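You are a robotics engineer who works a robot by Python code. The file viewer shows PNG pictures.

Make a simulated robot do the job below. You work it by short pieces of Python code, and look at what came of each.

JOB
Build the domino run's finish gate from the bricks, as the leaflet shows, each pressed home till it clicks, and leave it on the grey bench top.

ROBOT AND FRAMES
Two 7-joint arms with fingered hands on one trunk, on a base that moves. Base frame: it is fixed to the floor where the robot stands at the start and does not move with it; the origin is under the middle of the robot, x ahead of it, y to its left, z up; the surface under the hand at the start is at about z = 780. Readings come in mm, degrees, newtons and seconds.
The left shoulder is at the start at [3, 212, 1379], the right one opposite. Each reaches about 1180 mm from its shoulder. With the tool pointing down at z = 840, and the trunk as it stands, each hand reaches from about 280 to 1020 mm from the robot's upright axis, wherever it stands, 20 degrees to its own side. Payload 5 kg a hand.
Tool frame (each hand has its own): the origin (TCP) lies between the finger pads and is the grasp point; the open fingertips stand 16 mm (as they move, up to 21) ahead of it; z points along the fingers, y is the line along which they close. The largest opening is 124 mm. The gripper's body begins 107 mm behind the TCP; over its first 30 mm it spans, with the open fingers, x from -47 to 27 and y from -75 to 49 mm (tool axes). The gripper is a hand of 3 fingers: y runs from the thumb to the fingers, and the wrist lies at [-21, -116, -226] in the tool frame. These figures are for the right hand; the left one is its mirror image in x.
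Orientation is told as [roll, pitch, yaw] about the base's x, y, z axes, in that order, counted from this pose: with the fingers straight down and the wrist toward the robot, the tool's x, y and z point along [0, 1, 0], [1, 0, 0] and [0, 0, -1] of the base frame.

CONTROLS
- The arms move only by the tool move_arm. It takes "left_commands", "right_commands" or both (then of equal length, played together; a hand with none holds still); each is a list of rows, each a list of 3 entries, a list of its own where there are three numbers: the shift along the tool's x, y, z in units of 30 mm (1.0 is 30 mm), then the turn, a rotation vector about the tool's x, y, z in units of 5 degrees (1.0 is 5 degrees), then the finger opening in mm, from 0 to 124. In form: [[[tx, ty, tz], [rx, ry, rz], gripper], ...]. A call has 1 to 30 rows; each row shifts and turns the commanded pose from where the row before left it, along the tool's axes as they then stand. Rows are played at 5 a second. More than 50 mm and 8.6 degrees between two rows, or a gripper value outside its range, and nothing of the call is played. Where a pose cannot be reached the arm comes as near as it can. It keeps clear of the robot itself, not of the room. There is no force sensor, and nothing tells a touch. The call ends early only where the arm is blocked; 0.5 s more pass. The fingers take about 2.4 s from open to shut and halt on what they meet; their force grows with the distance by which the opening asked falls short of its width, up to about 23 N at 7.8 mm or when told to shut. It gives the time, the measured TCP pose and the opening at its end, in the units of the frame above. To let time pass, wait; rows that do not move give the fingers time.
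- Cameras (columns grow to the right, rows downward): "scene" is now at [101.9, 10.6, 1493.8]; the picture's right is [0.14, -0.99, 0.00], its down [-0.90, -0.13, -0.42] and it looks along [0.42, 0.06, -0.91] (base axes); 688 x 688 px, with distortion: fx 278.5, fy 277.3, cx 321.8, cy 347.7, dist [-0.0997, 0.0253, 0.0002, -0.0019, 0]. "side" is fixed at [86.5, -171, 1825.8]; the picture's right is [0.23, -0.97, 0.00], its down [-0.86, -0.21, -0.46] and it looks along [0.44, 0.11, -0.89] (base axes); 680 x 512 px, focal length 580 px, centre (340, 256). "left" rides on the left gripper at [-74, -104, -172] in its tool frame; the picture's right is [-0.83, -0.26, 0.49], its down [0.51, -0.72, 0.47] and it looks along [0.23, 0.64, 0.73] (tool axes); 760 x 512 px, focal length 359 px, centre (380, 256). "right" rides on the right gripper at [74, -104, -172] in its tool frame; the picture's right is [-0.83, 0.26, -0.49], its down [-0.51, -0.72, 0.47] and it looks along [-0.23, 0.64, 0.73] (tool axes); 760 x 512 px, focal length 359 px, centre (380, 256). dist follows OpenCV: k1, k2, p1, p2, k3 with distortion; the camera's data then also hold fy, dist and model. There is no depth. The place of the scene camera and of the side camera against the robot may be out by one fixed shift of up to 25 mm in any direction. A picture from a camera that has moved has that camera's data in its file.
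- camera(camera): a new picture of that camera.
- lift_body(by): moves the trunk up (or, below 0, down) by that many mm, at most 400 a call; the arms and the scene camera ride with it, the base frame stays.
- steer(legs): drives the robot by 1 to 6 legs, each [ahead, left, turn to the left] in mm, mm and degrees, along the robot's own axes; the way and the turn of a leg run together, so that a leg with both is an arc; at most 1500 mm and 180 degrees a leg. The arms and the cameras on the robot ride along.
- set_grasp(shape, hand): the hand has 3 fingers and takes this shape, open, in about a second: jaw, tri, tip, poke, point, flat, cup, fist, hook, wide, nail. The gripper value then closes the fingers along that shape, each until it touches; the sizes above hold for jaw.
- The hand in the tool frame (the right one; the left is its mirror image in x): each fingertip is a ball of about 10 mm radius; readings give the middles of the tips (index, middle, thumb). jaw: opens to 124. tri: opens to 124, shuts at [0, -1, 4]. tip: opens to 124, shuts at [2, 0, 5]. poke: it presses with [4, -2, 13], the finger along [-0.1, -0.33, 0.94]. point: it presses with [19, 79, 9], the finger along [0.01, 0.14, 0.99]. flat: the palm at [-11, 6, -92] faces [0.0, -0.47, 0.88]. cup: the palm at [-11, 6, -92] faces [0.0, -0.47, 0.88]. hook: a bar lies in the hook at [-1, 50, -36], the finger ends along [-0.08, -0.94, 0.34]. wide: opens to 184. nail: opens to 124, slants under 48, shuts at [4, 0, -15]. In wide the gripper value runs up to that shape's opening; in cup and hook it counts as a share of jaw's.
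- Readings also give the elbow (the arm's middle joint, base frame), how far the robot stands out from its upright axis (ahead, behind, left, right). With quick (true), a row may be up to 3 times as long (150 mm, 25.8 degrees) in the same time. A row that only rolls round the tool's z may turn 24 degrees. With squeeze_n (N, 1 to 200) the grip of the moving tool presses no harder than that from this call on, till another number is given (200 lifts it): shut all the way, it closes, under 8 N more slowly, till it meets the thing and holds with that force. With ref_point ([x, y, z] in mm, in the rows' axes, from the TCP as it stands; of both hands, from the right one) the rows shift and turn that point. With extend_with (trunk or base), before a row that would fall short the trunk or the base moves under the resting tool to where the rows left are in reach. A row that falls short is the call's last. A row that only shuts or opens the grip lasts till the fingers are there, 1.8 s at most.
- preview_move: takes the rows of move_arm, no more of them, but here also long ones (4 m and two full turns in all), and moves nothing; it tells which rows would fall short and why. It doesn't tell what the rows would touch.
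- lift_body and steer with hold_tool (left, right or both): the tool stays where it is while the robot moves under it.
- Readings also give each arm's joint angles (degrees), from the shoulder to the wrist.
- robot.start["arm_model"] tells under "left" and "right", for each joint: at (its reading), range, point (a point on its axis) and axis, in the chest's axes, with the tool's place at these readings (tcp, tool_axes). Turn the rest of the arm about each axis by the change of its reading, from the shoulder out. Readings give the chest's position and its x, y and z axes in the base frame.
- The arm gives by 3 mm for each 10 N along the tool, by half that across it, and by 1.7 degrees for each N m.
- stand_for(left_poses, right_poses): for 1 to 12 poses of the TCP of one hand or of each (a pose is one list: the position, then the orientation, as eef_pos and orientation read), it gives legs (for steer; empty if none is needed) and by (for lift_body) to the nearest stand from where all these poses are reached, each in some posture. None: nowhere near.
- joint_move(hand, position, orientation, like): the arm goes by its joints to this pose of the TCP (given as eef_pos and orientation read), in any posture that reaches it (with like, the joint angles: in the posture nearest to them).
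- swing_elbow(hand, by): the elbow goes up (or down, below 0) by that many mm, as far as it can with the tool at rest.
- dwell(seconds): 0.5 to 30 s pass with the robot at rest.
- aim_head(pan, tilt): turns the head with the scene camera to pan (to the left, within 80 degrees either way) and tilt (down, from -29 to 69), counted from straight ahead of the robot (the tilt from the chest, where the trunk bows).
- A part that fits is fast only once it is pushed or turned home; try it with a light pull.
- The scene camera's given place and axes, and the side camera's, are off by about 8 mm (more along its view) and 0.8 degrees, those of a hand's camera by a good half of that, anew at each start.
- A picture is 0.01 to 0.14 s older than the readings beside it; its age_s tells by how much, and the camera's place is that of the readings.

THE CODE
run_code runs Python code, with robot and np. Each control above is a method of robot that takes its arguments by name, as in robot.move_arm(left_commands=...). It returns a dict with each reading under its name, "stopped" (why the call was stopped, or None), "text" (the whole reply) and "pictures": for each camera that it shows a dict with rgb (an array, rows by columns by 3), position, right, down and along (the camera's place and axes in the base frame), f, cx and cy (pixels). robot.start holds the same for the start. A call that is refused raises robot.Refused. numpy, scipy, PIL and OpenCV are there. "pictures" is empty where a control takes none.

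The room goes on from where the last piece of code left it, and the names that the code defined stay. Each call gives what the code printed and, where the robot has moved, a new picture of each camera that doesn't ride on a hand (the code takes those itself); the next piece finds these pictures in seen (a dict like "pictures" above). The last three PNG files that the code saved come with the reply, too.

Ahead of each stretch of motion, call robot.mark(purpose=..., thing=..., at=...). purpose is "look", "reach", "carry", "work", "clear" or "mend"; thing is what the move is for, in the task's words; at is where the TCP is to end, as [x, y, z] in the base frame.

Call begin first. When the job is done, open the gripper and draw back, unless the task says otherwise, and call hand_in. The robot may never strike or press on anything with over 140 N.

Request:
begin()

```text
The code runs in /workdir/runs/start0.
time_s: 0.0
left_eef_pos: [788.8, 212.0, 1071.3]
left_orientation: [0.0, 0.0, 0.0]
left_width: 123.6
left_shape: jaw
left_fingertips: [[-9.1, 70.7, 4.7], [15.9, 71.0, 4.8], [-0.1, -72.6, 2.8]]
left_joint angles: [44.7, 0.8, 1.7, 94.9, 0.8, -95.9, -1.6]
left_elbow: [324.1, 218.9, 1023.5]
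right_eef_pos: [758.6, -292.6, 1073.7]
right_orientation: [-0.1, 0.1, 0.0]
right_width: 123.5
right_shape: jaw
right_fingertips: [[9.5, 71.7, 4.3], [-16.3, 72.0, 4.6], [0.4, -72.0, 1.8]]
right_joint angles: [43.8, 27.7, -14.3, 98.9, 26.8, -91.4, 16.7]
right_elbow: [290.1, -424.7, 1058.7]
trunk travel left (down, up): [-563.0, 0.0]
robot x, y, heading: [0.2, -0.4, 0.2]
stands out: [885.0, 260.0, 303.0, 513.0]
chest position: [-17.0, -0.7, 1380.0]
chest axes: [[0.9931, 0.0, -0.1172], [0.0, 1.0, 0.0], [0.1172, 0.0, 0.9931]]
head pan, tilt: [8.0, 65.0]
at 0 s; pictures: scene, side
```

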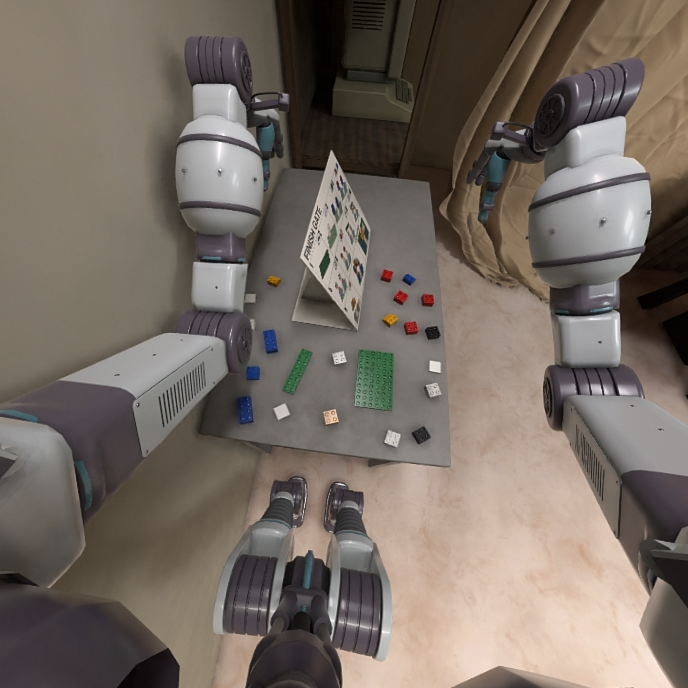

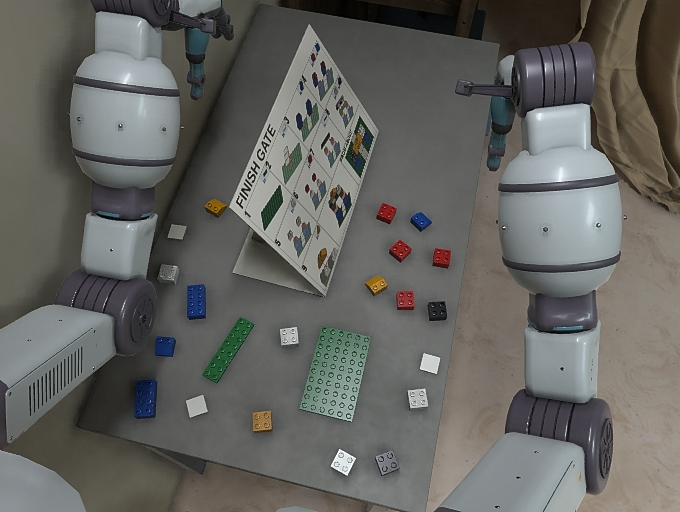

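```python
import numpy as np, cv2
from PIL import Image
print(robot.start.keys())
print(robot.start['arm_model'])
P={}
for c in ['scene','side','left','right']:
    r=robot.camera(camera=c)
    P[c]=r['pictures'][c]
    print(c,{k:v for k,v in P[c].items() if k!='rgb'})
def save(name,rgb,box=None,s=1):
    im=Image.fromarray(np.asarray(rgb).astype(np.uint8))
    if box: im=im.crop(box)
    if s!=1: im=im.resize((int(im.width*s),int(im.height*s)),Image.LANCZOS)
    im.save(name)
save('l.png',P['left']['rgb'],s=1.5);save('r.png',P['right']['rgb'],s=1.5)
save('side_leaf.png',P['side']['rgb'],(210,10,400,310),4)
```

```text
dict_keys(['stopped', 'text', 'time_s', 'left_eef_pos', 'left_orientation', 'left_width', 'left_shape', 'left_fingertips', 'left_joint angles', 'left_elbow', 'right_eef_pos', 'right_orientation', 'right_width', 'right_shape', 'right_fingertips', 'right_joint angles', 'right_elbow', 'trunk travel left (down, up)', 'robot x, y, heading', 'stands out', 'chest position', 'chest axes', 'head pan, tilt', 'pictures', 'arm_model'])
{'left': {'at': [44.69, 0.84, 1.72, 94.92, 0.82, -95.91, -1.65], 'range': [[-66.0, 170.0], [-23.0, 147.0], [-147.0, 147.0], [2.0, 144.0], [-164.0, 164.0], [-115.0, 115.0], [-172.0, 172.0]], 'point': [[20.0, 127.9, 0.0], [20.0, 211.7, 0.0], [120.9, 213.8, -102.0], [381.9, 219.8, -314.8], [500.7, 224.5, -230.5], [695.1, 233.1, -1.8], [733.1, 233.1, -41.5]], 'axis': [[0.0, -1.0, 0.0], [0.711, 0.0, 0.7032], [-0.7031, -0.0146, 0.7109], [0.0316, -0.9994, 0.0107], [-0.6474, -0.0287, -0.7616], [0.0208, -0.9996, 0.02], [-0.6911, 0.0001, 0.7228]], 'slides': [False, False, False, False, False, False, False], 'tcp': [836.5, 211.7, -212.2], 'tool_axes': [[0.0, 1.0, -0.0001], [0.9931, 0.0, 0.117], [0.117, -0.0001, -0.9931]]}, 'right': {'at': [43.8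, 27.67, -14.27, 98.87, 26.78, -91.42, 16.72], 'range': [[-66.0, 170.0], [-23.0, 147.0], [-147.0, 147.0], [2.0, 144.0], [-164.0, 164.0], [-115.0, 115.0], [-172.0, 172.0]], 'point': [[20.0, -128.0, 0.0], [20.0, -211.7, 0.0], [108.0, -278.4, -91.7], [341.2, -426.1, -284.7], [462.6, -400.8, -208.1], [665.3, -314.5, -4.0], [703.3, -314.5, -43.8]], 'axis': [[0.0, -1.0, 0.0], [-0.7218, 0.0, -0.6921], [0.6129, -0.4644, -0.6392], [-0.1336, -0.8583, 0.4955], [0.675, 0.2873, 0.6796], [0.2077, -0.9578, 0.1986], [0.6911, 0.0, -0.7228]], 'slides': [False, False, False, False, False, False, False], 'tcp': [806.7, -293.1, -214.4], 'tool_axes': [[0.0002, 1.0, 0.0002], [0.9931, -0.0002, 0.1169], [0.1169, 0.0001, -0.9931]]}}
scene {'position': array([ 101.9,   10.6, 1493.8]), 'right': array([ 0.1389, -0.9903,  0.    ]), 'down': array([-0.8975, -0.1259, -0.4227]), 'along': array([ 0.4186,  0.0587, -0.9063]), 'f': 278.5, 'cx': 321.8, 'cy': 347.7, 'fy': 277.3, 'dist': array([-0.0997,  0.0253,  0.0002, -0.0019,  0.    ]), 'model': 'radial', 'age_s': 0.112}
side {'position': array([  86.5, -171. , 1825.8]), 'right': array([ 0.2348, -0.972 ,  0.    ]), 'down': array([-0.865 , -0.209 , -0.4563]), 'along': array([ 0.4435,  0.1071, -0.8898]), 'f': 580.4, 'cx': 340.0, 'cy': 256.0, 'age_s': 0.114}
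left {'position': array([ 684.6,  138.8, 1244.2]), 'right': array([-0.2622, -0.83  , -0.4923]), 'down': array([-0.7209,  0.5076, -0.472 ]), 'along': array([ 0.6416,  0.2311, -0.7314]), 'f': 358.8, 'cx': 380.0, 'cy': 256.0, 'age_s': 0.091}
right {'position': array([ 657.1, -219.8, 1245.9]), 'right': array([ 0.261 , -0.8305,  0.4919]), 'down': array([-0.7215, -0.5065, -0.4721]), 'along': array([ 0.6413, -0.2317, -0.7315]), 'f': 358.8, 'cx': 380.0, 'cy': 256.0, 'age_s': 0.093}
at 0 s; pictures: l.png, r.png, side_leaf.png
```

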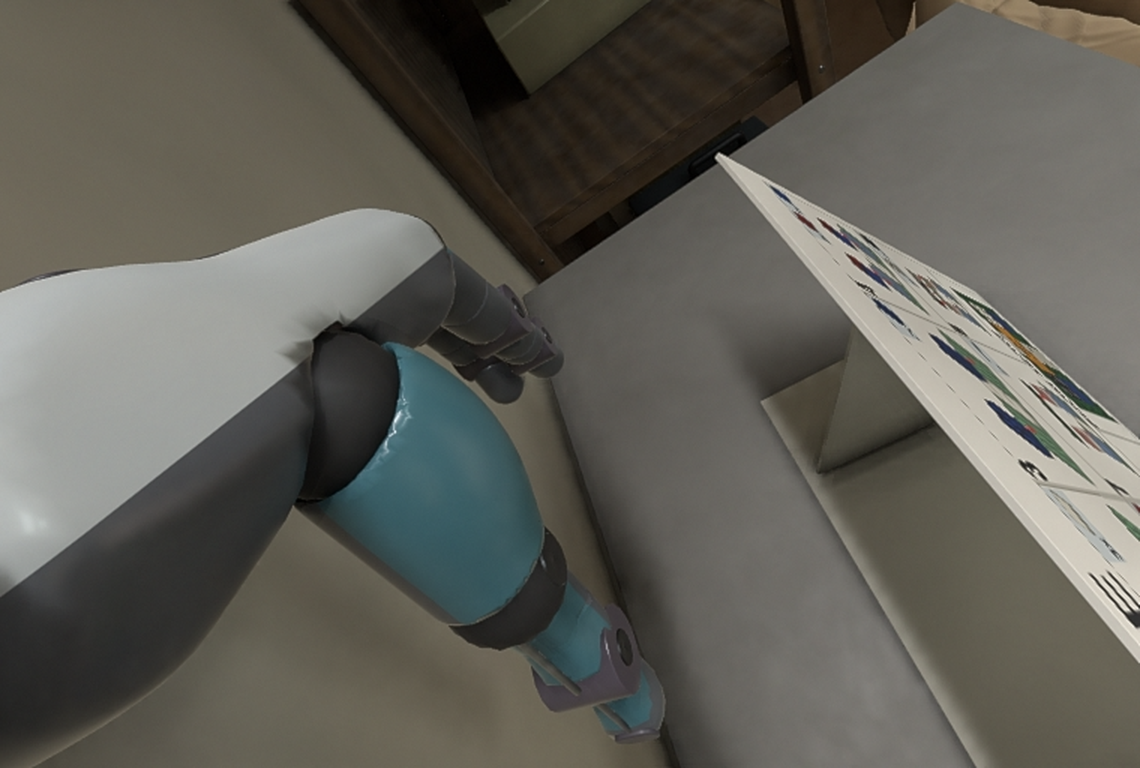

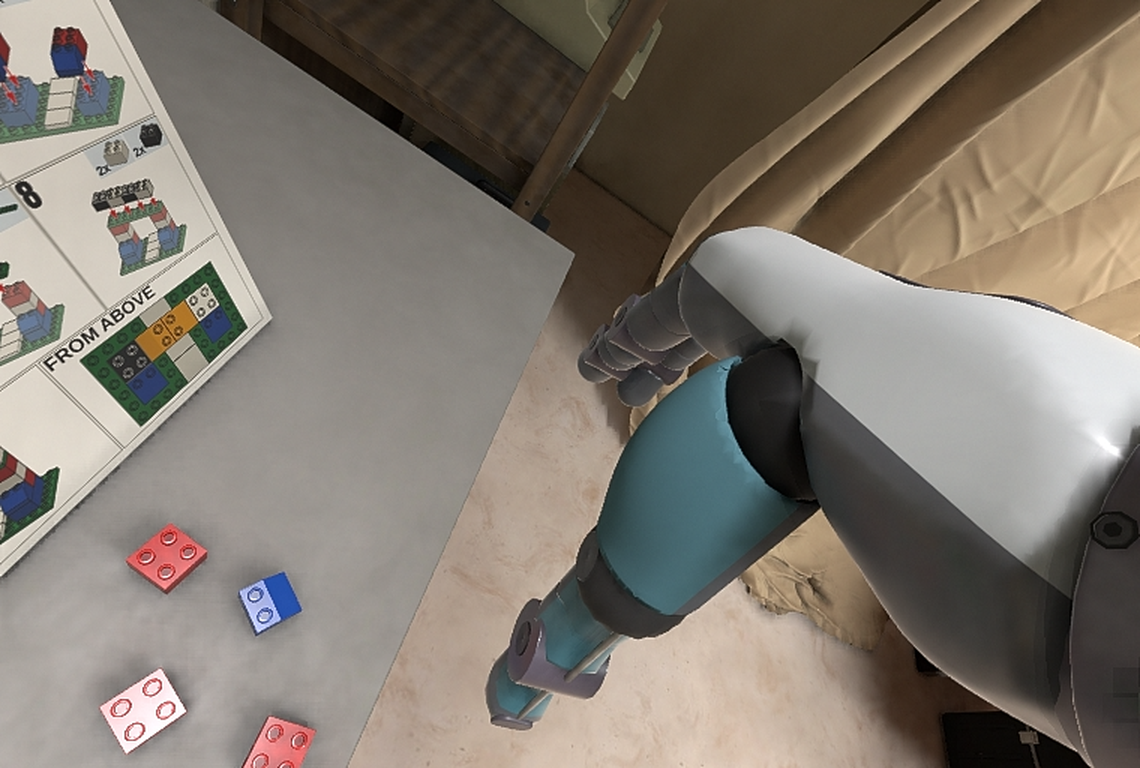

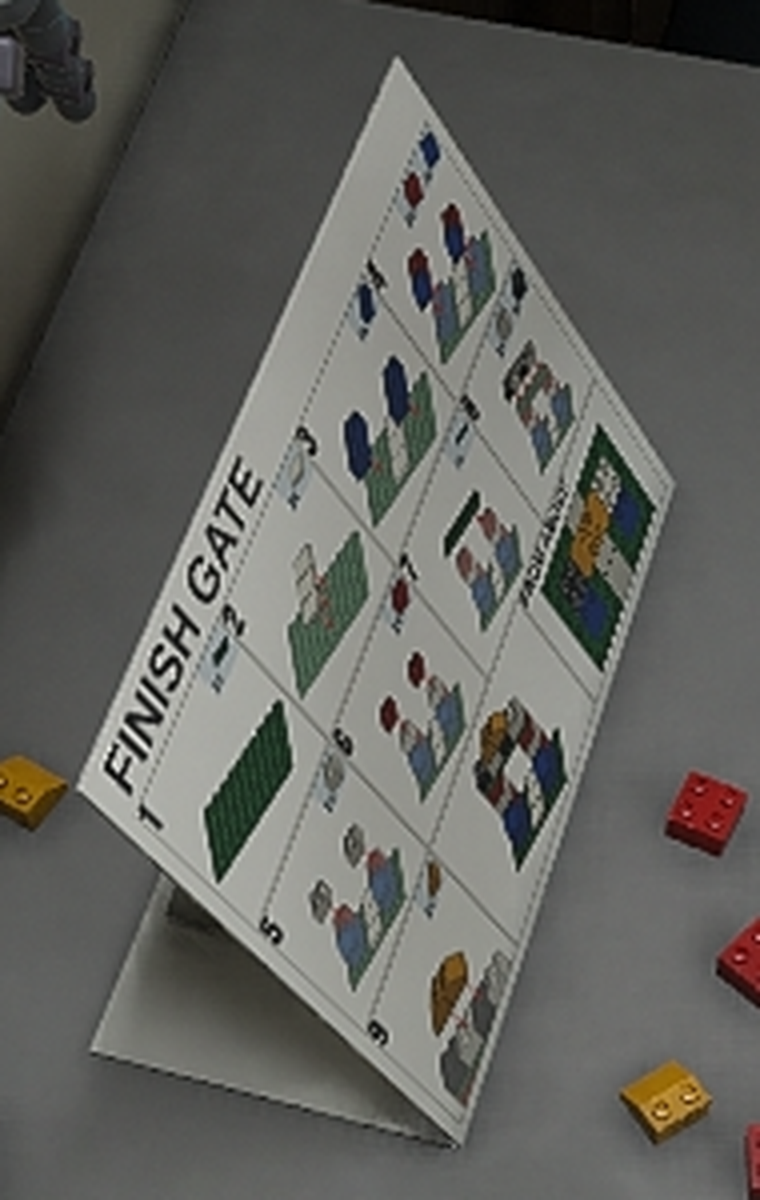

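```python
from scipy.spatial.transform import Rotation as Rot
def camR(p):
    M=np.array([p['right'],p['down'],p['along']],float)
    u,s,vt=np.linalg.svd(M); return u@vt
def Kd(p):
    K=np.array([[p['f'],0,p['cx']],[0,p.get('fy',p['f']),p['cy']],[0,0,1.]])
    return K,np.array(p.get('dist',np.zeros(5)),float)
def proj(p,X):
    X=np.asarray(X,float); sh=X.shape[:-1]
    Xc=(X.reshape(-1,3)-p['position'])@camR(p).T
    x=Xc[:,0]/Xc[:,2]; y=Xc[:,1]/Xc[:,2]
    K,d=Kd(p)
    r2=x*x+y*y; rad=1+d[0]*r2+d[1]*r2**2+d[4]*r2**3
    xd=x*rad+2*d[2]*x*y+d[3]*(r2+2*x*x); yd=y*rad+d[2]*(r2+2*y*y)+2*d[3]*x*y
    return np.stack([K[0,0]*xd+K[0,2],K[1,1]*yd+K[1,2]],-1).reshape(sh+(2,))
def ray(p,uv):
    K,d=Kd(p)
    n=cv2.undistortPoints(np.array(uv,float).reshape(-1,1,2),K,d).reshape(-1,2)
    v=np.c_[n,np.ones(len(n))]@camR(p)
    return v/np.linalg.norm(v,axis=1,keepdims=True)
def bp(p,uv,z):
    v=ray(p,uv); t=(z-p['position'][2])/v[:,2]
    o=p['position']+v*t[:,None]
    return o[0] if np.ndim(uv)==1 else o
def tri(obs):
    A=np.zeros((3,3));b=np.zeros(3)
    for p,uv in obs:
        v=ray(p,uv)[0]; M=np.eye(3)-np.outer(v,v); A+=M;b+=M@p['position']
    X=np.linalg.solve(A,b)
    return X,[float(np.linalg.norm(proj(p,X)-uv)) for p,uv in obs]
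def ortho(p,xr,yr,z,s=2.0,grid=None):
    # picture: up = +x, right = -y
    xs=np.arange(xr[1],xr[0],-1/s); ys=np.arange(yr[1],yr[0],-1/s)
    Y,X=np.meshgrid(ys,xs)
    uv=proj(p,np.stack([X,Y,np.full_like(X,z)],-1)).astype(np.float32)
    im=cv2.remap(np.ascontiguousarray(p['rgb']).astype(np.uint8),uv[...,0],uv[...,1],cv2.INTER_CUBIC)
    if grid:
        for x in np.arange(np.ceil(xr[0]/grid)*grid,xr[1],grid):
            r=int((xr[1]-x)*s); cv2.line(im,(0,r),(12,r),(255,255,0),1); cv2.putText(im,str(int(x)),(14,r+4),0,0.4,(255,255,0),1)
        for y in np.arange(np.ceil(yr[0]/grid)*grid,yr[1],grid):
            c=int((yr[1]-y)*s); cv2.line(im,(c,0),(c,12),(255,255,0),1); cv2.putText(im,str(int(y)),(c-10,24),0,0.4,(255,255,0),1)
    return im
S0=dict(P)
cs={'TL':((300,262),(229,207)),'TR':((332,150),(309,24)),'BR':((370,231),(379,131)),'BL':((358,330),(325,296)),'foot':((292,321),(233,272)),
 'tabNL':((200,433),(78,426)),'tabFR':((430,182),(499,44)),'tabFL':((284,168),(260,4)),
 'plFL':((360,349),(321,326)),'plFR':((393,353),(370,336)),'plNR':((391,411),(353,422)),'plNL':((354,406),(299,410))}
C={}
for k,(a,b) in cs.items():
    C[k],e=tri([(P['scene'],np.array(a,float)),(P['side'],np.array(b,float))]); print(k,C[k].round(0),np.round(e,1))
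save('o1.png',ortho(P['side'],(200,800),(-300,400),790,1.6,50))
save('o2.png',ortho(P['scene'],(200,800),(-300,400),790,1.6,50))
```

```text
TL [ 539.  125. 1004.] [1.6 2.2]
TR [ 952.   99. 1037.] [0.1 0.2]
BR [976. -53. 732.] [0.7 1.2]
BL [518. -38. 763.] [1.8 2.7]
foot [552. 175. 704.] [1.  1.6]
tabNL [149. 249. 949.] [5.7 7.8]
tabFR [1298. -295.  760.] [0.7 1.2]
tabFL [1323.  352.  739.] [0.5 0.8]
plFL [448. -48. 780.] [2. 3.]
plFR [ 451. -143.  778.] [2.2 3.4]
plNR [ 287. -146.  773.] [3.  4.6]
plNL [285. -48. 777.] [2.5 3.8]
at 0 s; pictures: o1.png, o2.png
```

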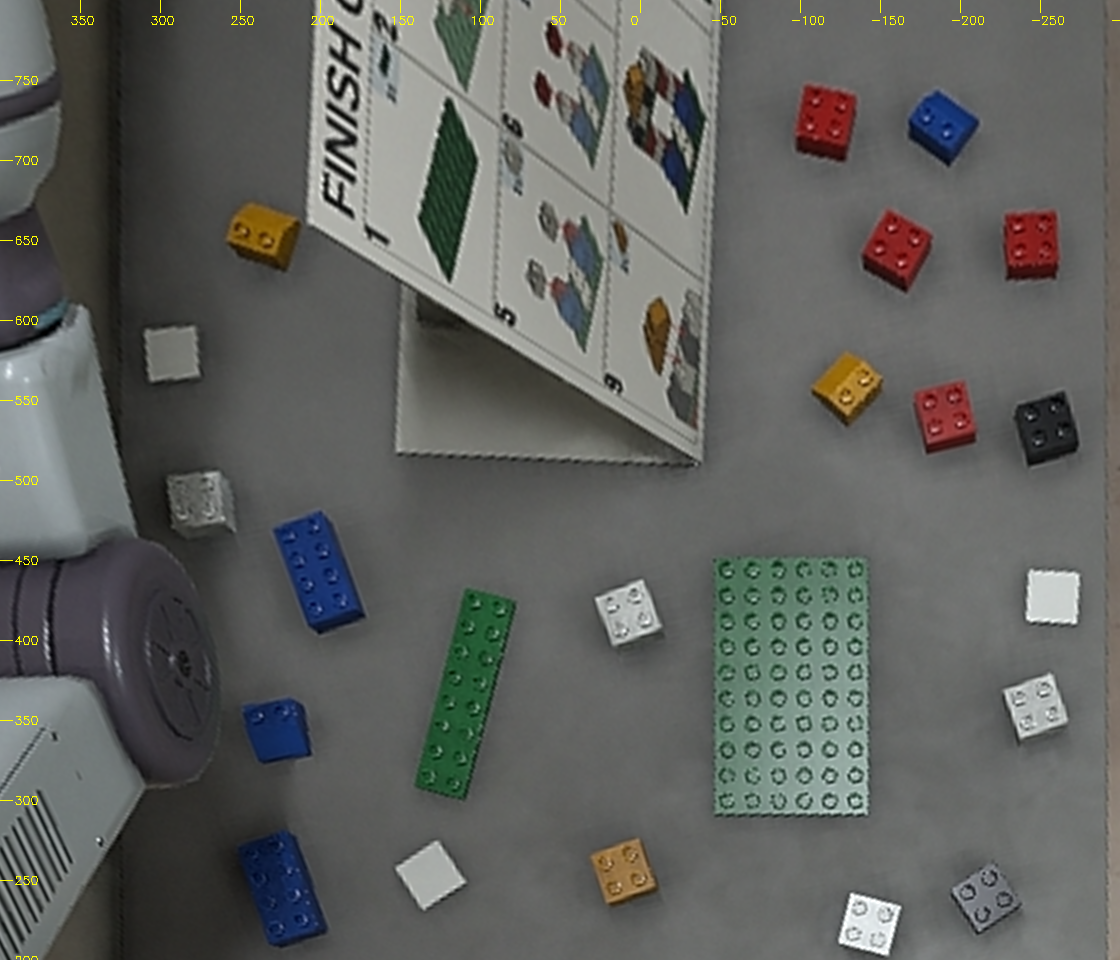

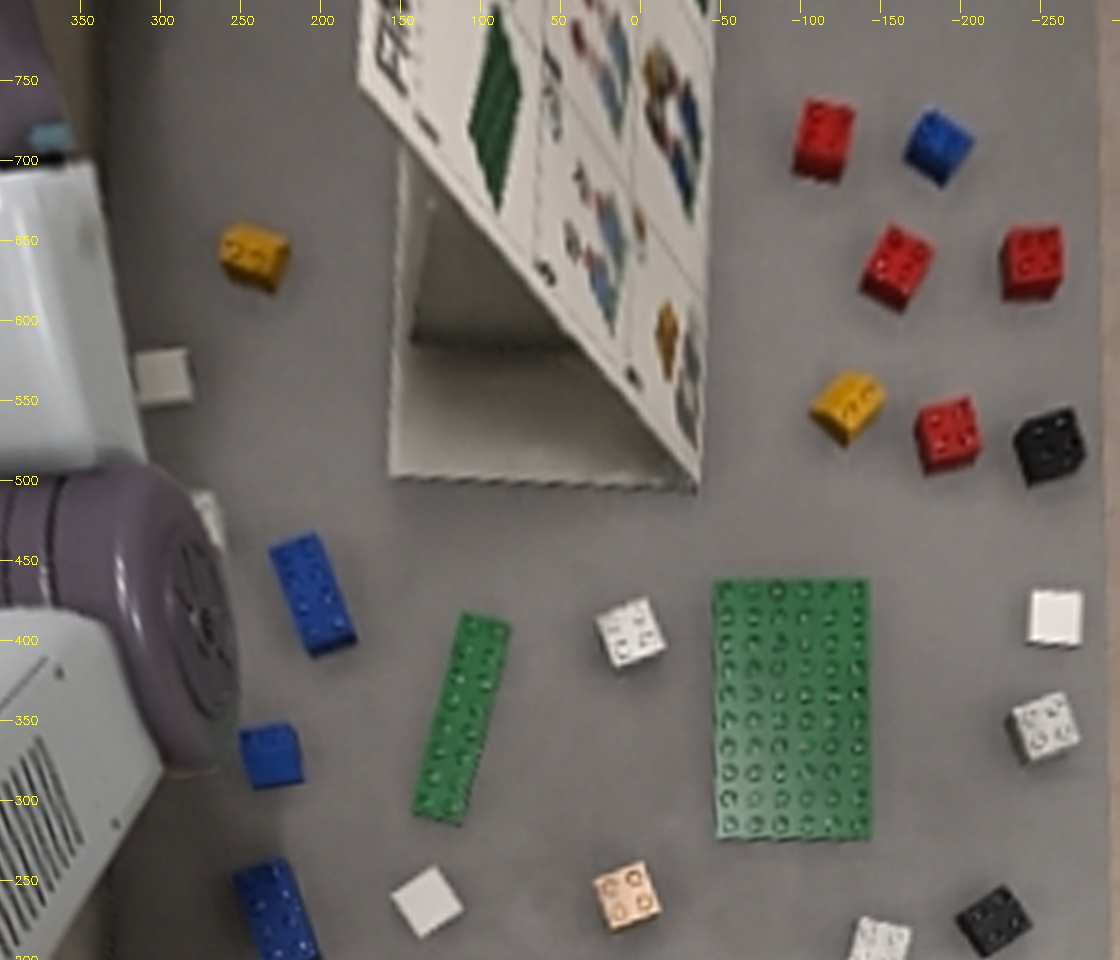

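```python
def rect(p,quad,W=1260,H=891):
    Hm=cv2.getPerspectiveTransform(np.float32(quad),np.float32([[0,0],[W,0],[W,H],[0,H]]))
    return cv2.warpPerspective(np.ascontiguousarray(p).astype(np.uint8),Hm,(W,H),flags=cv2.INTER_CUBIC)
acc=[robot.camera(camera='side')['pictures']['side']['rgb'].astype(float) for i in range(6)]
sd=np.mean(acc,0)
save('lf.png',rect(sd,[(229,207),(309,24),(379,131),(325,296)]))
save('r2.png',P['right']['rgb'],(0,0,220,390),3)
```

```text
at 0 s; pictures: lf.png, r2.png
```

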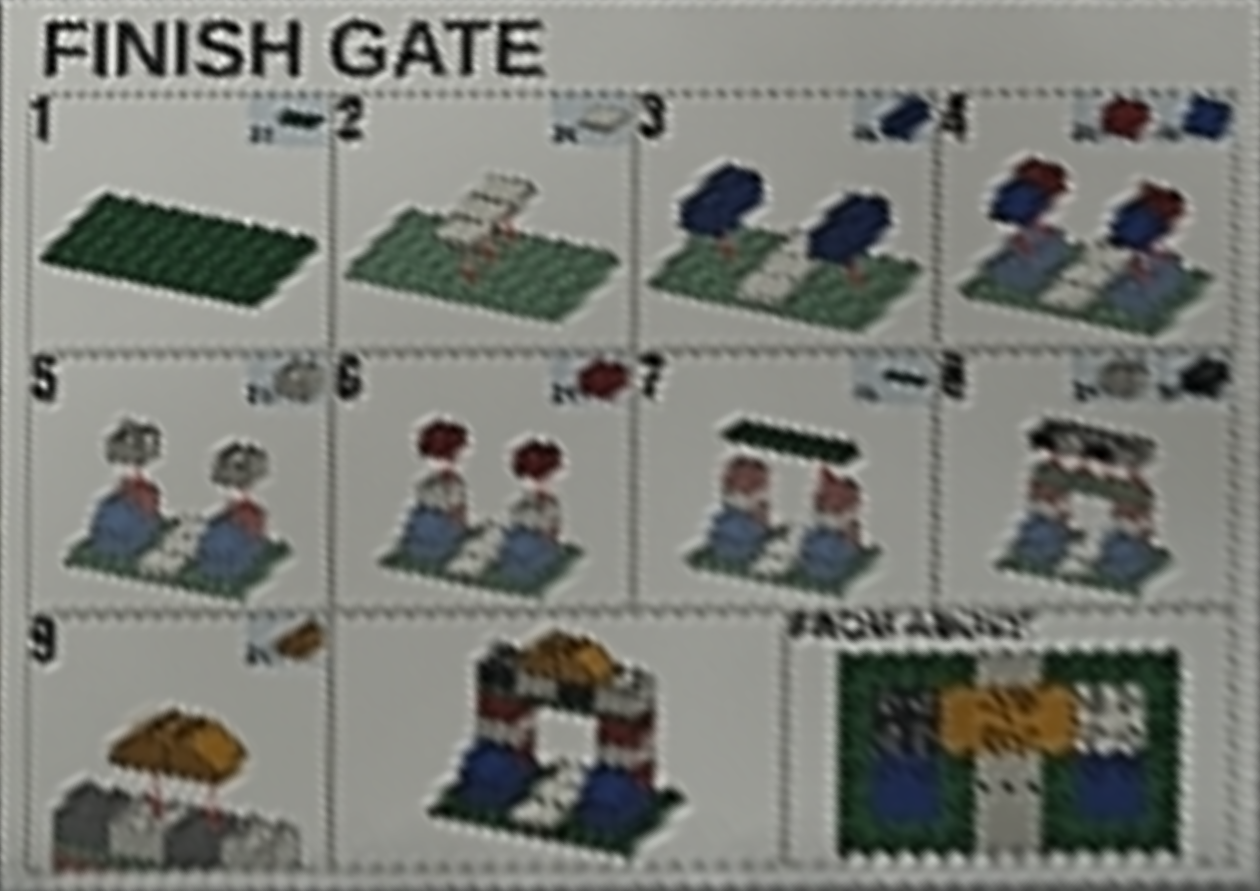

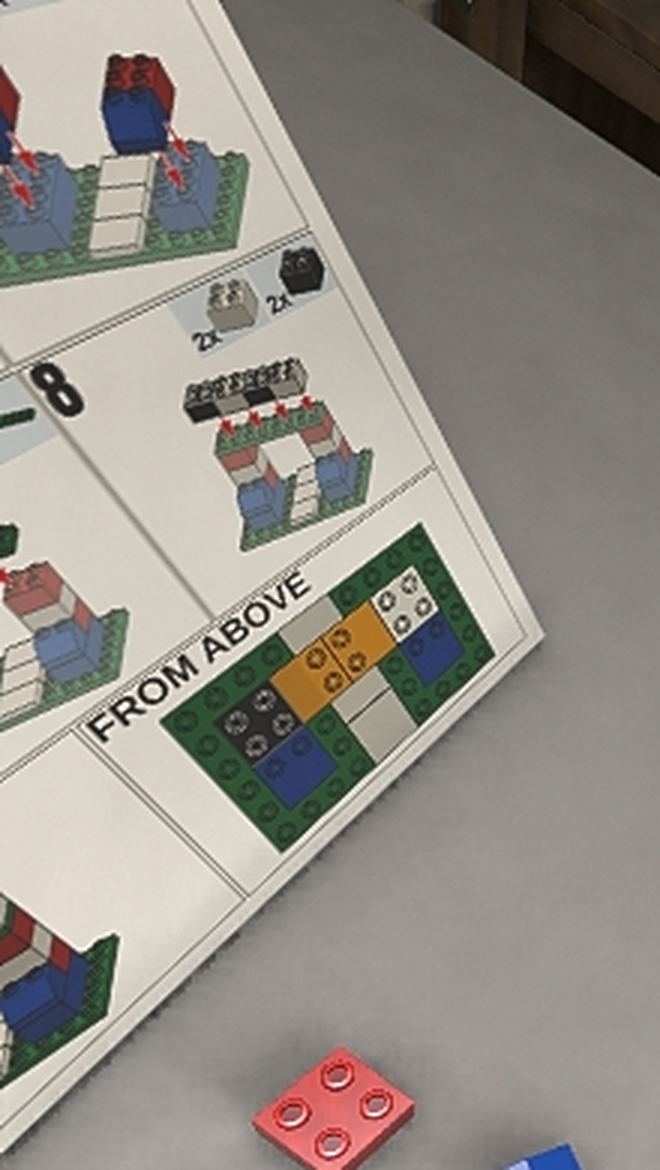

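```python
q=np.array([(160,719),(422,521),(496,655),(283,854)])/3-0.33
Hm=cv2.getPerspectiveTransform(np.float32(q),np.float32([[50,50],[850,50],[850,530],[50,530]]))
save('above.png',cv2.warpPerspective(np.ascontiguousarray(P['right']['rgb']),Hm,(900,580),flags=cv2.INTER_CUBIC))
sc=np.mean([robot.camera(camera='scene')['pictures']['scene']['rgb'].astype(float) for i in range(4)],0)
save('wall.png',np.clip(sc*1.3,0,255),(150,380,480,688),3)
save('wall2.png',np.clip(sd*1.4,0,255),(40,160,280,512),3.5)
print('TR',tri([(P['scene'],np.array([332,150.])),(P['side'],np.array([309,24.])),(P['left'],np.array([478.5,103.]))]))
print('BR',tri([(P['scene'],np.array([370,231.])),(P['side'],np.array([379,131.])),(P['right'],np.array([181,211.5]))]))
print('tabFR',tri([(P['scene'],np.array([430,182.])),(P['side'],np.array([499,44.])),(P['right'],np.array([382.5,170])),(P['left'],np.array([640,2.]))]))
print('red',tri([(P['scene'],np.array([386.5,274.])),(P['side'],np.array([386,212.])),(P['right'],np.array([111,370.5]))]))
print(bp(P['left'],(349,195),780), bp(P['scene'],(200,433),780),bp(P['side'],(78,426),780),bp(P['scene'],(451,466),780))
r=robot.preview_move(left_commands=[[[0,-5,3],[0,0,0],60]])
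print(r['text'])
```

```text
TR (array([ 913.88069705,   88.52407385, 1066.15399532]), [3.8171979099857207, 2.595511071158018, 10.13143834423584])
BR (array([983.85773671, -54.6916216 , 722.59497791]), [0.3804664724148936, 2.044534566139524, 2.653283566810166])
tabFR (array([1261.71557943, -295.48069155,  788.83300133]), [2.9387071145098864, 2.932827127377345, 5.091380151956948, 3.821564714944103])
red (array([ 743.88737863, -121.2188853 ,  757.48778198]), [0.5752034210084804, 3.577731757177793, 8.77888016599075])
[1284.69881975  303.94629291  780.        ] [151.99025023 328.44846954 780.        ] [172.50418639 324.26887525 780.        ] [ 158.71718231 -300.36450019  780.        ]
every row is in reach
left fingertips at the last pose, as now bent (base frame): [[710.0, 203.0, 979.0], [710.0, 228.0, 978.0], [567.0, 212.0, 981.0]]
at 0 s; pictures: scene, side, above.png, wall.png, wall2.png
```

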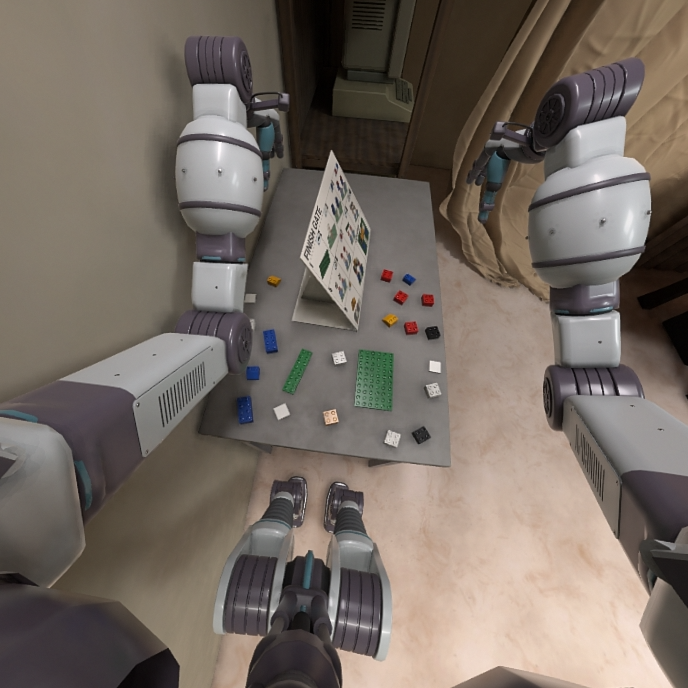

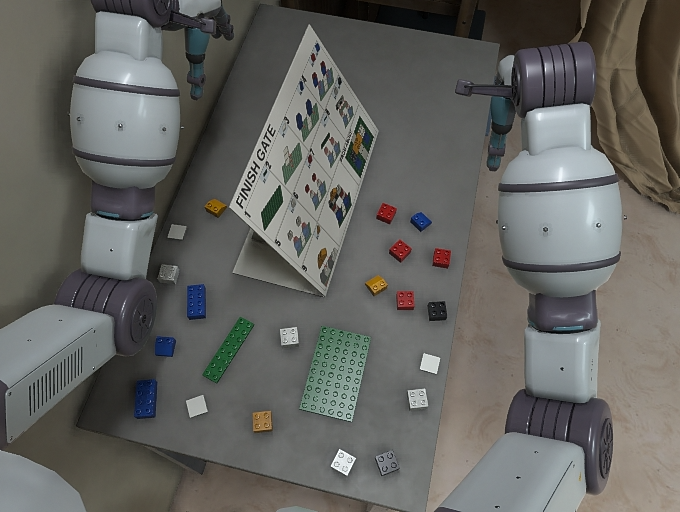

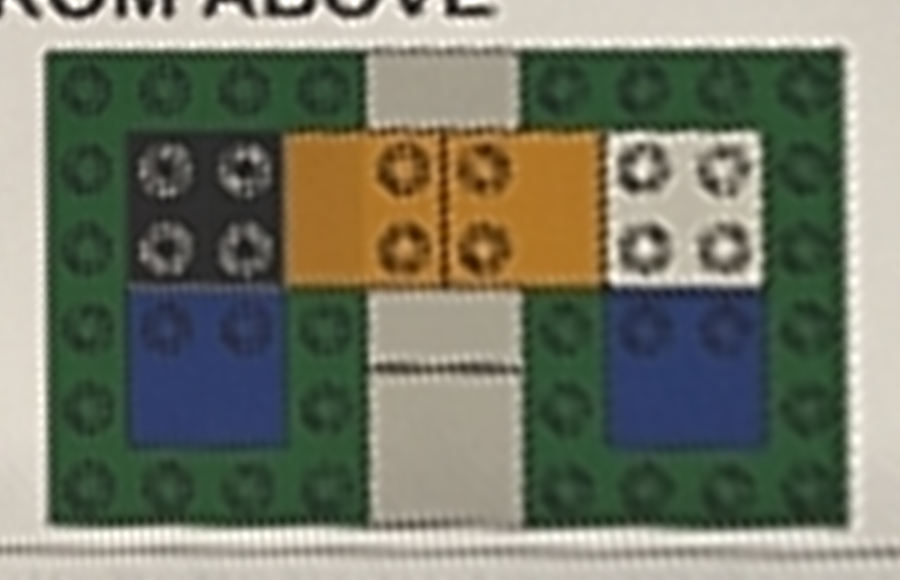

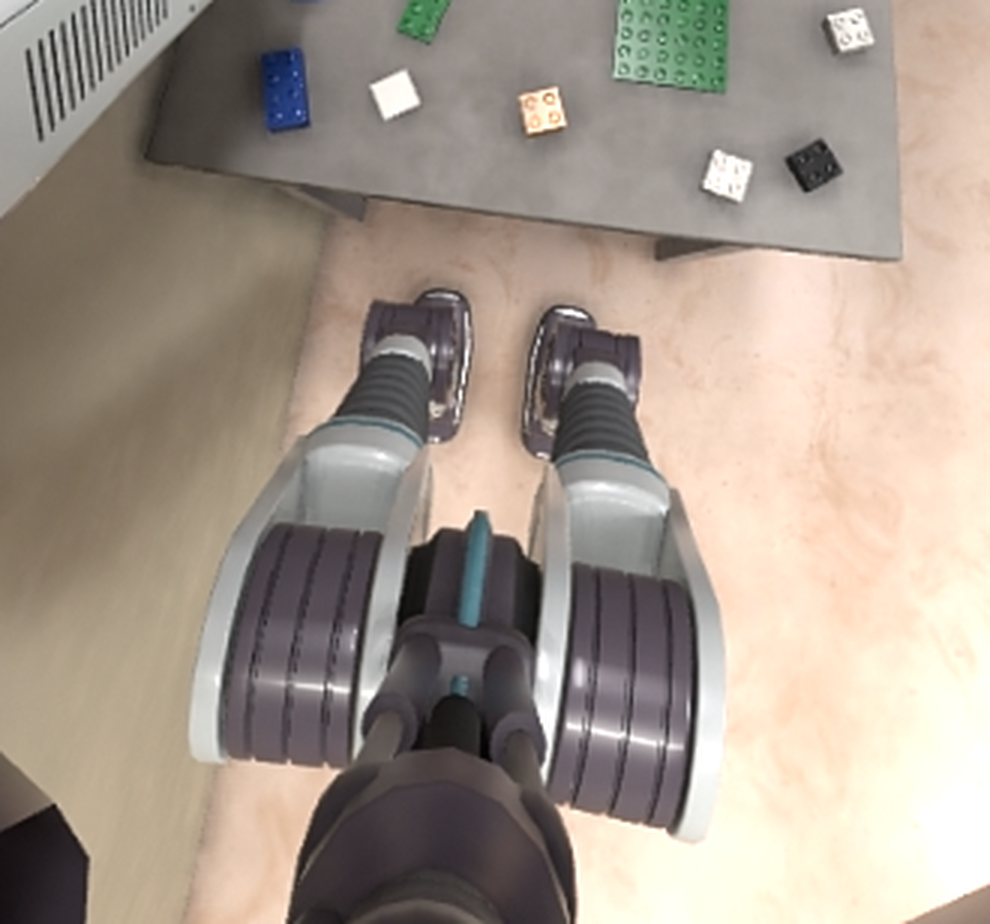

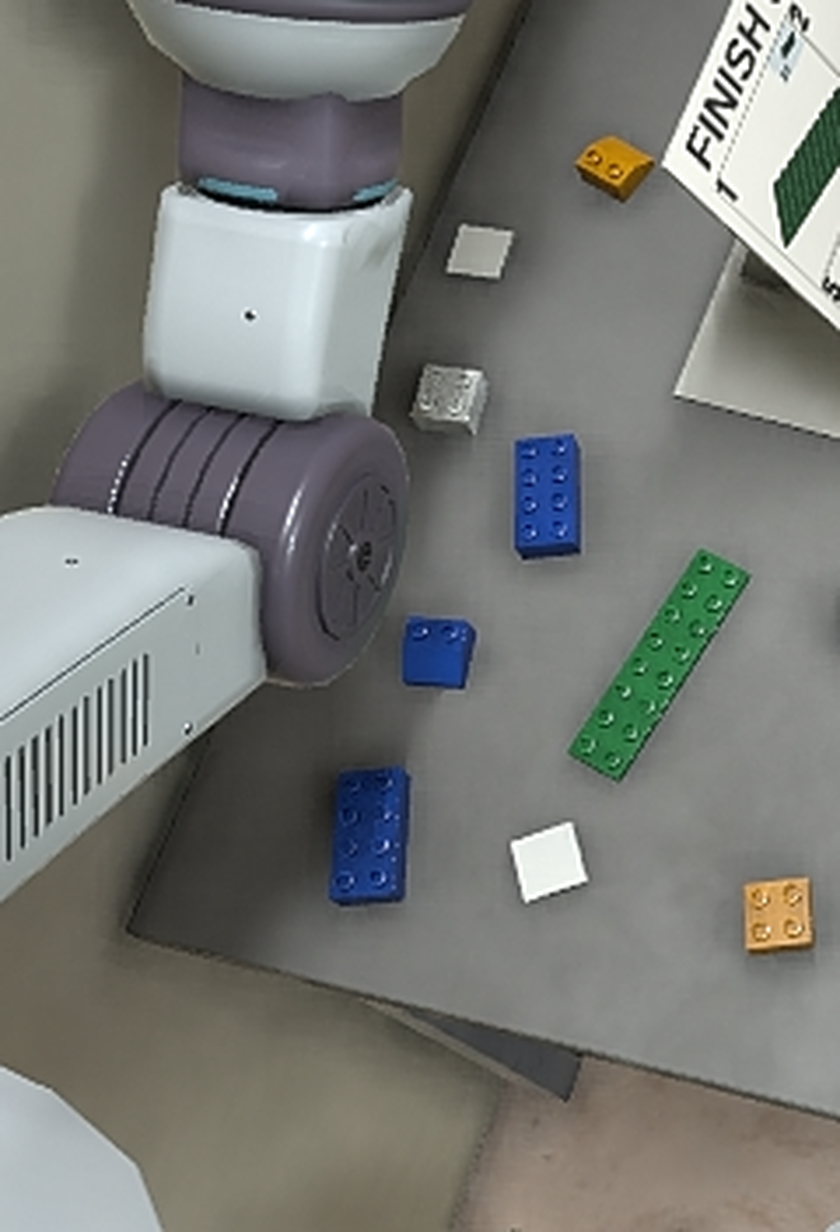

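```python
print(bp(P['scene'],[(260,451.7),(245,530),(213,687)],0).round(0)); print(bp(P['side'],[(183,471),(166,511)],0).round(0))
print(bp(P['scene'],[(300,165),(295,130)],0).round(0))
R0=np.array([[0,1,0],[1,0,0],[0,0,-1.]]).T
def ori2R(o): return Rot.from_euler('xyz',o,degrees=True).as_matrix()@R0
def R2ori(R): return Rot.from_matrix(R@R0.T).as_euler('xyz',degrees=True)
AM=robot.start['arm_model']
def fk(hand,q,chestp,chestR):
    m=AM[hand]; pts=[np.array(p,float) for p in m['point']]; ax=[np.array(a,float) for a in m['axis']]
    tcp=np.array(m['tcp'],float); T=np.array(m['tool_axes'],float).T
    for i in range(7):
        Rr=Rot.from_rotvec(ax[i]/np.linalg.norm(ax[i])*np.radians(q[i]-m['at'][i])).as_matrix(); c=pts[i].copy()
        for j in range(i+1,7): pts[j]=c+Rr@(pts[j]-c); ax[j]=Rr@ax[j]
        tcp=c+Rr@(tcp-c); T=Rr@T
    return [chestp+chestR@p for p in pts],chestp+chestR@tcp,chestR@T
st=robot.start
cR=np.array(st['chest axes']).T; cP=np.array(st['chest position'])
for h in ['left','right']:
    pts,t,T=fk(h,st[h+'_joint angles'],cP,cR); print(np.round(pts,0),t.round(1),R2ori(T).round(1))
# which poses are reached from where
import json
for hand,poses in [('left',[[250,130,795,0,0,35],[580,290,795,0,0,0],[240,222,800,0,0,-72],[365,-95,800,0,0,0],[365,-95,900,0,0,-90],[655,235,800,0,0,-20]]),('right',[[225,-145,795,0,0,-10],[720,-120,795,0,0,-10],[365,-95,800,0,0,0],[365,-95,900,0,0,90],[415,5,800,0,0,15]])]:
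    r=robot.stand_for(**{hand+'_poses':poses}); print(r['text'] if isinstance(r,dict) else r)
```

```text
[[ 164.  338.    0.]
 [-197.  331.    0.]
 [-762.  326.    0.]]
[[189. 334.   0.]
 [ 75. 343.   0.]]
[[2589.  557.    0.]
 [3209.  721.    0.]]
[[   3.  127. 1378.]
 [   3.  211. 1378.]
 [  91.  213. 1265.]
 [ 325.  219. 1023.]
 [ 453.  223. 1092.]
 [ 673.  232. 1297.]
 [ 706.  232. 1253.]] [ 789.   210.4 1071.2] [-0.  0.  0.]
[[   3. -129. 1378.]
 [   3. -212. 1378.]
 [  79. -279. 1276.]
 [ 288. -427. 1057.]
 [ 418. -402. 1119.]
 [ 643. -315. 1298.]
 [ 676. -315. 1254.]] [ 758.9 -293.8 1072.6] [-0. -0.  0.]
legs: []
by: 0.0
legs: []
by: 0.0
at 0 s; pictures: scene, side
```

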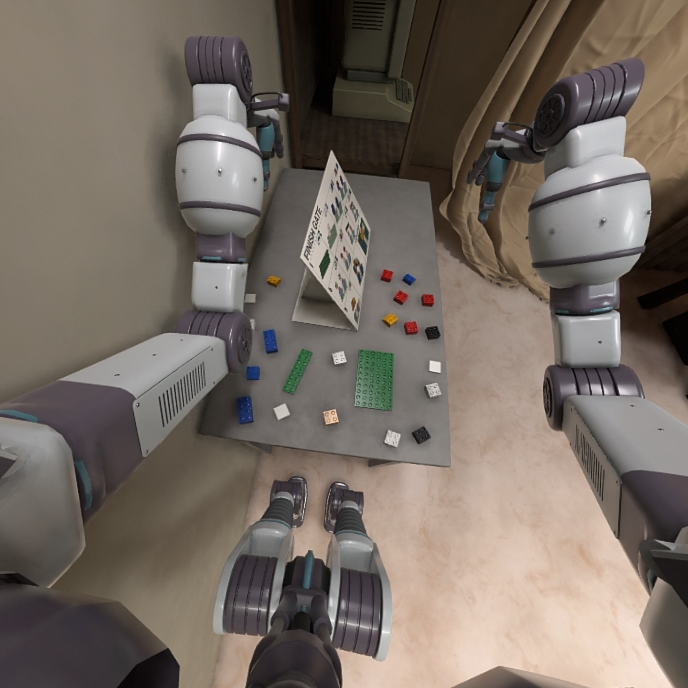

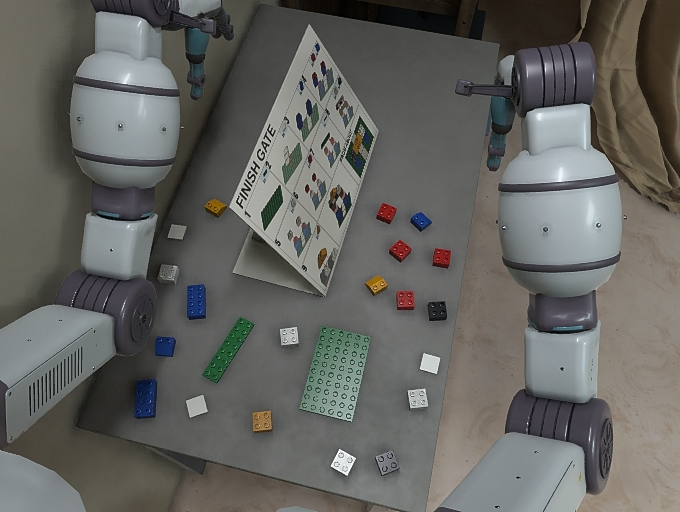

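```python
from scipy.optimize import least_squares
def rodr(a,th):
    K=np.array([[0,-a[2],a[1]],[a[2],0,-a[0]],[-a[1],a[0],0]]); return np.eye(3)+np.sin(th)*K+(1-np.cos(th))*K@K
ARM={h:dict(pt=np.array(AM[h]['point'],float),ax=np.array([np.array(a)/np.linalg.norm(a) for a in AM[h]['axis']]),at=np.array(AM[h]['at']),rg=np.array(AM[h]['range']),tcp=np.array(AM[h]['tcp']),T=Rot.from_matrix(np.array(AM[h]['tool_axes']).T).as_matrix()) for h in AM}
def fk2(h,q,cp,cR):
    m=ARM[h]; R=cR.copy(); t=cp.copy(); pts=[];axs=[]
    for i in range(7):
        pts.append(t+R@m['pt'][i]); axs.append(R@m['ax'][i])
        Ri=rodr(m['ax'][i],np.radians(q[i]-m['at'][i])); t=t+R@(m['pt'][i]-Ri@m['pt'][i]); R=R@Ri
    return np.array(pts),np.array(axs),t+R@m['tcp'],R@m['T']
def ik(h,p,R,q0,cp,cR,it=60):
    q=np.array(q0,float); rg=ARM[h]['rg']
    for k in range(it):
        pts,axs,t,T=fk2(h,q,cp,cR)
        e=np.r_[p-t,200*Rot.from_matrix(R@T.T).as_rotvec()]
        if np.linalg.norm(e)<0.2: return q,True
        J=np.vstack([np.cross(axs,t-pts).T,200*axs.T])
        dq=np.degrees(J.T@np.linalg.solve(J@J.T+100*np.eye(6),e)); dq*=min(1,20/np.abs(dq).max())
        q=np.clip(q+dq,rg[:,0]+2,rg[:,1]-2)
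    return q,False
def Rtool(yaw,tilt=0,pitch=0):
    # tilt: about the closing axis (tool y); pitch: about tool x
    return ori2R([0,0,yaw])@Rot.from_euler('y',tilt,degrees=True).as_matrix()@Rot.from_euler('x',pitch,degrees=True).as_matrix()
def track(h,q,p0,Ra,p1,Rb,cp,cR,n=12):
    rv=Rot.from_matrix(Rb@Ra.T).as_rotvec(); ok=True; E=[]
    for s in np.linspace(0,1,n+1)[1:]:
        q,o=ik(h,p0+(p1-p0)*s,Rot.from_rotvec(rv*s).as_matrix()@Ra,q,cp,cR); ok&=o; E.append(fk2(h,q,cp,cR)[0][3])
    return q,ok,np.array(E)
seqR=[((420,-258,795),0,0),((365,-95,800),0,0),((712,-188,800),33,0),((320,-110,830),0,0),((335,228,800),97,0),((415,-110,830),140,0),((415,-110,830),180,0),((415,-110,900),90,0),((712,-115,800),0,0),((220,-147,800),-10,0),((365,-80,900),90,0),((548,-131,800),-48,0),((350,-80,920),20,0),((350,-80,920),90,0),((648,237,795),72,-45),((380,-80,920),90,-45)]
seqL=[((580,290,795),0,-15),((365,-95,800),0,-15),((245,130,795),33,0),((365,-95,800),0,0),((435,202,800),19,0),((415,-95,810),-90,0),((235,222,800),17,0),((318,-95,810),-90,0),((360,110,795),-103,0),((365,-80,880),-90,0)]
for stand in [(0,0),(-150,-110)]:
    cp=cP+np.array([stand[0],stand[1],0]); print('stand',stand)
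    for h,seq in [('right',seqR),('left',seqL)]:
        q=np.array(st[h+'_joint angles']); _,_,p0,Ra=fk2(h,q,cp,cR)
        for p,yaw,tl in seq:
            p=np.array(p,float);Rb=Rtool(yaw,tl); q,ok,E=track(h,q,p0,Ra,p,Rb,cp,cR); p0,Ra=p,Rb
            pts=fk2(h,q,cp,cR)[0]
            print(h[0],p,yaw,tl,ok,q.round(0),'elb',E[-1].round(0),'wr',pts[5].round(0))
```

```text
stand (0, 0)
r [ 420. -258.  795.] 0 0 True [-13.  31.  -9. 128.   9. -66.  28.] elb [-100. -456.  977.] wr [ 304. -279. 1020.]
r [365. -95. 800.] 0 0 True [-13.  17. -25. 132. -13. -75.  31.] elb [-123. -338.  932.] wr [ 249. -116. 1025.]
r [ 712. -188.  800.] 33 0 True [ 31.  27. -26.  87.  41. -62. -13.] elb [ 209. -413.  994.] wr [ 627. -269. 1025.]
r [ 320. -110.  830.] 0 0 True [-18.  21. -26. 139. -13. -77.  33.] elb [-154. -371.  953.] wr [ 204. -131. 1055.]
r [335. 228. 800.] 97 0 True [ 28.  12. -63. 107.  43. -73. -30.] elb [ 189. -280.  941.] wr [ 370.  116. 1025.]
r [ 415. -110.  830.] 140 0 True [ 39.  41. -56. 106.  86. -90. -87.] elb [ 225. -501. 1065.] wr [ 518. -168. 1055.]
r [ 415. -110.  830.] 180 0 True [  48.   34.  -67.  103.   84. -108. -115.] elb [ 285. -456. 1076.] wr [ 531.  -89. 1055.]
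r [ 415. -110.  900.] 90 0 True [ 29.  50. -44. 123.  74. -69. -39.] elb [ 151. -562. 1085.] wr [ 436. -226. 1125.]
r [ 712. -115.  800.] 0 0 True [ 31.  20. -33.  91.   9. -70.  34.] elb [ 215. -356.  972.] wr [ 596. -136. 1025.]
r [ 220. -147.  800.] -10 0 True [-26.  37. -35. 142. -27. -75.  62.] elb [-190. -481. 1030.] wr [ 102. -148. 1025.]
r [365. -80. 900.] 90 0 False [ 35.  54. -57. 129.  70. -61. -30.] elb [ 167. -581. 1118.] wr [ 386. -196. 1125.]
r [ 548. -131.  800.] -48 0 True [  18.   17.  -36.  109.  -17. -103.   78.] elb [ 118. -330.  927.] wr [ 455.  -59. 1025.]
r [350. -80. 920.] 20 0 False [ 12.  43. -46. 142.   9. -84.  43.] elb [  62. -521. 1015.] wr [ 263. -142. 1126.]
r [350. -80. 920.] 90 0 False [ 35.  55. -57. 133.  69. -62. -28.] elb [ 164. -587. 1125.] wr [ 371. -196. 1145.]
r [648. 237. 795.] 72 -45 True [ 38.   5. -66.  84.  -8. -50. -11.] elb [ 264. -218.  975.] wr [475. 171. 970.]
r [380. -80. 920.] 90 -45 False [ 24.  61. -66. 142.   3. -42. -15.] elb [  96. -614. 1133.] wr [ 237. -196. 1093.]
l [580. 290. 795.] 0 -15 True [  9.   1.  19. 106.  24. -77. -13.] elb [ 57. 231. 901.] wr [ 464.  369. 1007.]
l [365. -95. 800.] 0 -15 True [-23. -21. -20. 124. -17. -60.   6.] elb [-190.   28.  978.] wr [ 249.  -16. 1012.]
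l [245. 130. 795.] 33 0 True [-41. -21. -11. 138. -39. -57.  30.] elb [-303.   33. 1053.] wr [ 136.   85. 1020.]
l [365. -95. 800.] 0 0 True [-22. -21. -27. 121. -37. -64.  11.] elb [-180.   24.  975.] wr [ 249.  -74. 1025.]
l [435. 202. 800.] 19 0 True [-11. -11.   3. 127. -16. -72.  10.] elb [-107.  121.  919.] wr [ 319.  185. 1025.]
l [415. -95. 810.] -90 0 True [ 14.   9. -33. 111.  41. -87. -48.] elb [ 92. 270. 910.] wr [ 436.   21. 1036.]
l [235. 222. 800.] 17 0 True [-40. -11.   4. 142.  -8. -57.   7.] elb [-317.  126. 1031.] wr [ 118.  209. 1026.]
l [318. -95. 810.] -90 0 True [  6.  14. -38. 121.  38. -84. -43.] elb [ 27. 308. 908.] wr [ 339.   21. 1036.]
l [360. 110. 795.] -103 0 True [  7.  33. -25. 118.  64. -86. -66.] elb [ 37. 456. 967.] wr [ 407.  218. 1021.]
l [365. -80. 880.] -90 0 True [ 14.  15. -36. 123.  44. -91. -38.] elb [ 94. 311. 917.] wr [ 386.   36. 1106.]
stand (-150, -110)
r [ 420. -258.  795.] 0 0 True [ 12.  22. -24. 112.   4. -74.  31.] elb [ -77. -488.  933.] wr [ 304. -279. 1020.]
r [365. -95. 800.] 0 0 True [ 11.  10. -36. 113. -12. -81.  37.] elb [ -85. -382.  906.] wr [ 249. -116. 1025.]
r [ 712. -188.  800.] 33 0 True [ 51.  11. -33.  54.  40. -54. -18.] elb [ 203. -395. 1058.] wr [ 626. -269. 1025.]
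r [ 320. -110.  830.] 0 0 True [  9.  14. -38. 121. -12. -86.  39.] elb [-103. -415.  909.] wr [ 204. -131. 1055.]
r [335. 228. 800.] 97 0 True [ 44.  -2. -64.  77.  54. -66. -37.] elb [ 153. -270. 1007.] wr [ 370.  116. 1025.]
r [ 415. -110.  830.] 140 0 True [ 53.  22. -60.  79.  85. -93. -92.] elb [ 193. -469. 1073.] wr [ 518. -168. 1055.]
r [ 415. -110.  830.] 180 0 True [  60.   15.  -70.   72.   84. -109. -124.] elb [ 237. -416. 1105.] wr [ 531.  -89. 1055.]
r [ 415. -110.  900.] 90 0 True [ 45.  31. -50. 101.  72. -74. -41.] elb [ 134. -542. 1057.] wr [ 436. -226. 1125.]
r [ 712. -115.  800.] 0 0 True [ 50.   5. -41.  57.   9. -59.  35.] elb [ 204. -340. 1051.] wr [ 596. -136. 1025.]
r [ 220. -147.  800.] -10 0 True [  4.  25. -48. 129. -19. -90.  61.] elb [-147. -502.  933.] wr [ 102. -148. 1025.]
r [365. -80. 900.] 90 0 True [ 49.  34. -62. 107.  72. -66. -32.] elb [ 145. -565. 1084.] wr [ 386. -196. 1125.]
r [ 548. -131.  800.] -48 0 True [ 37.   5. -43.  81. -14. -98.  83.] elb [ 116. -341.  977.] wr [ 455.  -59. 1025.]
r [350. -80. 920.] 20 0 True [ 33.  27. -53. 124.  14. -87.  42.] elb [  64. -512.  991.] wr [ 248. -140. 1145.]
r [350. -80. 920.] 90 0 True [ 49.  35. -60. 111.  71. -68. -30.] elb [ 142. -570. 1085.] wr [ 371. -196. 1145.]
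r [648. 237. 795.] 72 -45 True [ 55. -17. -67.  38.  -1. -31.  -9.] elb [ 197. -152. 1090.] wr [475. 171. 970.]
r [380. -80. 920.] 90 -45 True [ 43.  41. -71. 125.  17. -47. -20.] elb [  90. -614. 1079.] wr [ 236. -196. 1095.]
l [580. 290. 795.] 0 -15 True [ 29.  10.  22.  77.  27. -72. -20.] elb [ 61. 194. 955.] wr [ 464.  369. 1007.]
l [365. -95. 800.] 0 -15 True [ -2. -20.  -1. 116.  -3. -70.  -4.] elb [-183.  -64.  929.] wr [ 249.  -16. 1012.]
l [245. 130. 795.] 33 0 True [-14. -21.  10. 130. -24. -68.  12.] elb [-274.  -65.  946.] wr [ 136.   85. 1020.]
l [365. -95. 800.] 0 0 True [ -2. -20.  -8. 115. -21. -70.  -1.] elb [-183.  -68.  930.] wr [ 249.  -74. 1025.]
l [435. 202. 800.] 19 0 True [ 10.  -7.  16. 110.  -8. -73.   0.] elb [-87.  52. 904.] wr [ 319.  185. 1025.]
l [415. -95. 810.] -90 0 True [ 24.   7. -17.  94.  47. -94. -65.] elb [ 26. 152. 933.] wr [ 436.   21. 1036.]
l [235. 222. 800.] 17 0 True [-13.  -9.  21. 130.   3. -72.  -6.] elb [-278.   40.  920.] wr [ 118.  209. 1026.]
l [318. -95. 810.] -90 0 True [ 14.  12. -20. 108.  48. -92. -59.] elb [-53. 188. 915.] wr [ 339.   21. 1036.]
l [360. 110. 795.] -103 0 True [ 19.  26. -11.  96.  65. -99. -83.] elb [-24. 302. 960.] wr [ 407.  218. 1021.]
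l [365. -80. 880.] -90 0 True [ 22.  13. -19. 108.  52. -98. -55.] elb [ 10. 193. 934.] wr [ 386.   36. 1106.]
at 0 s; pictures: none, as the robot has not moved
```

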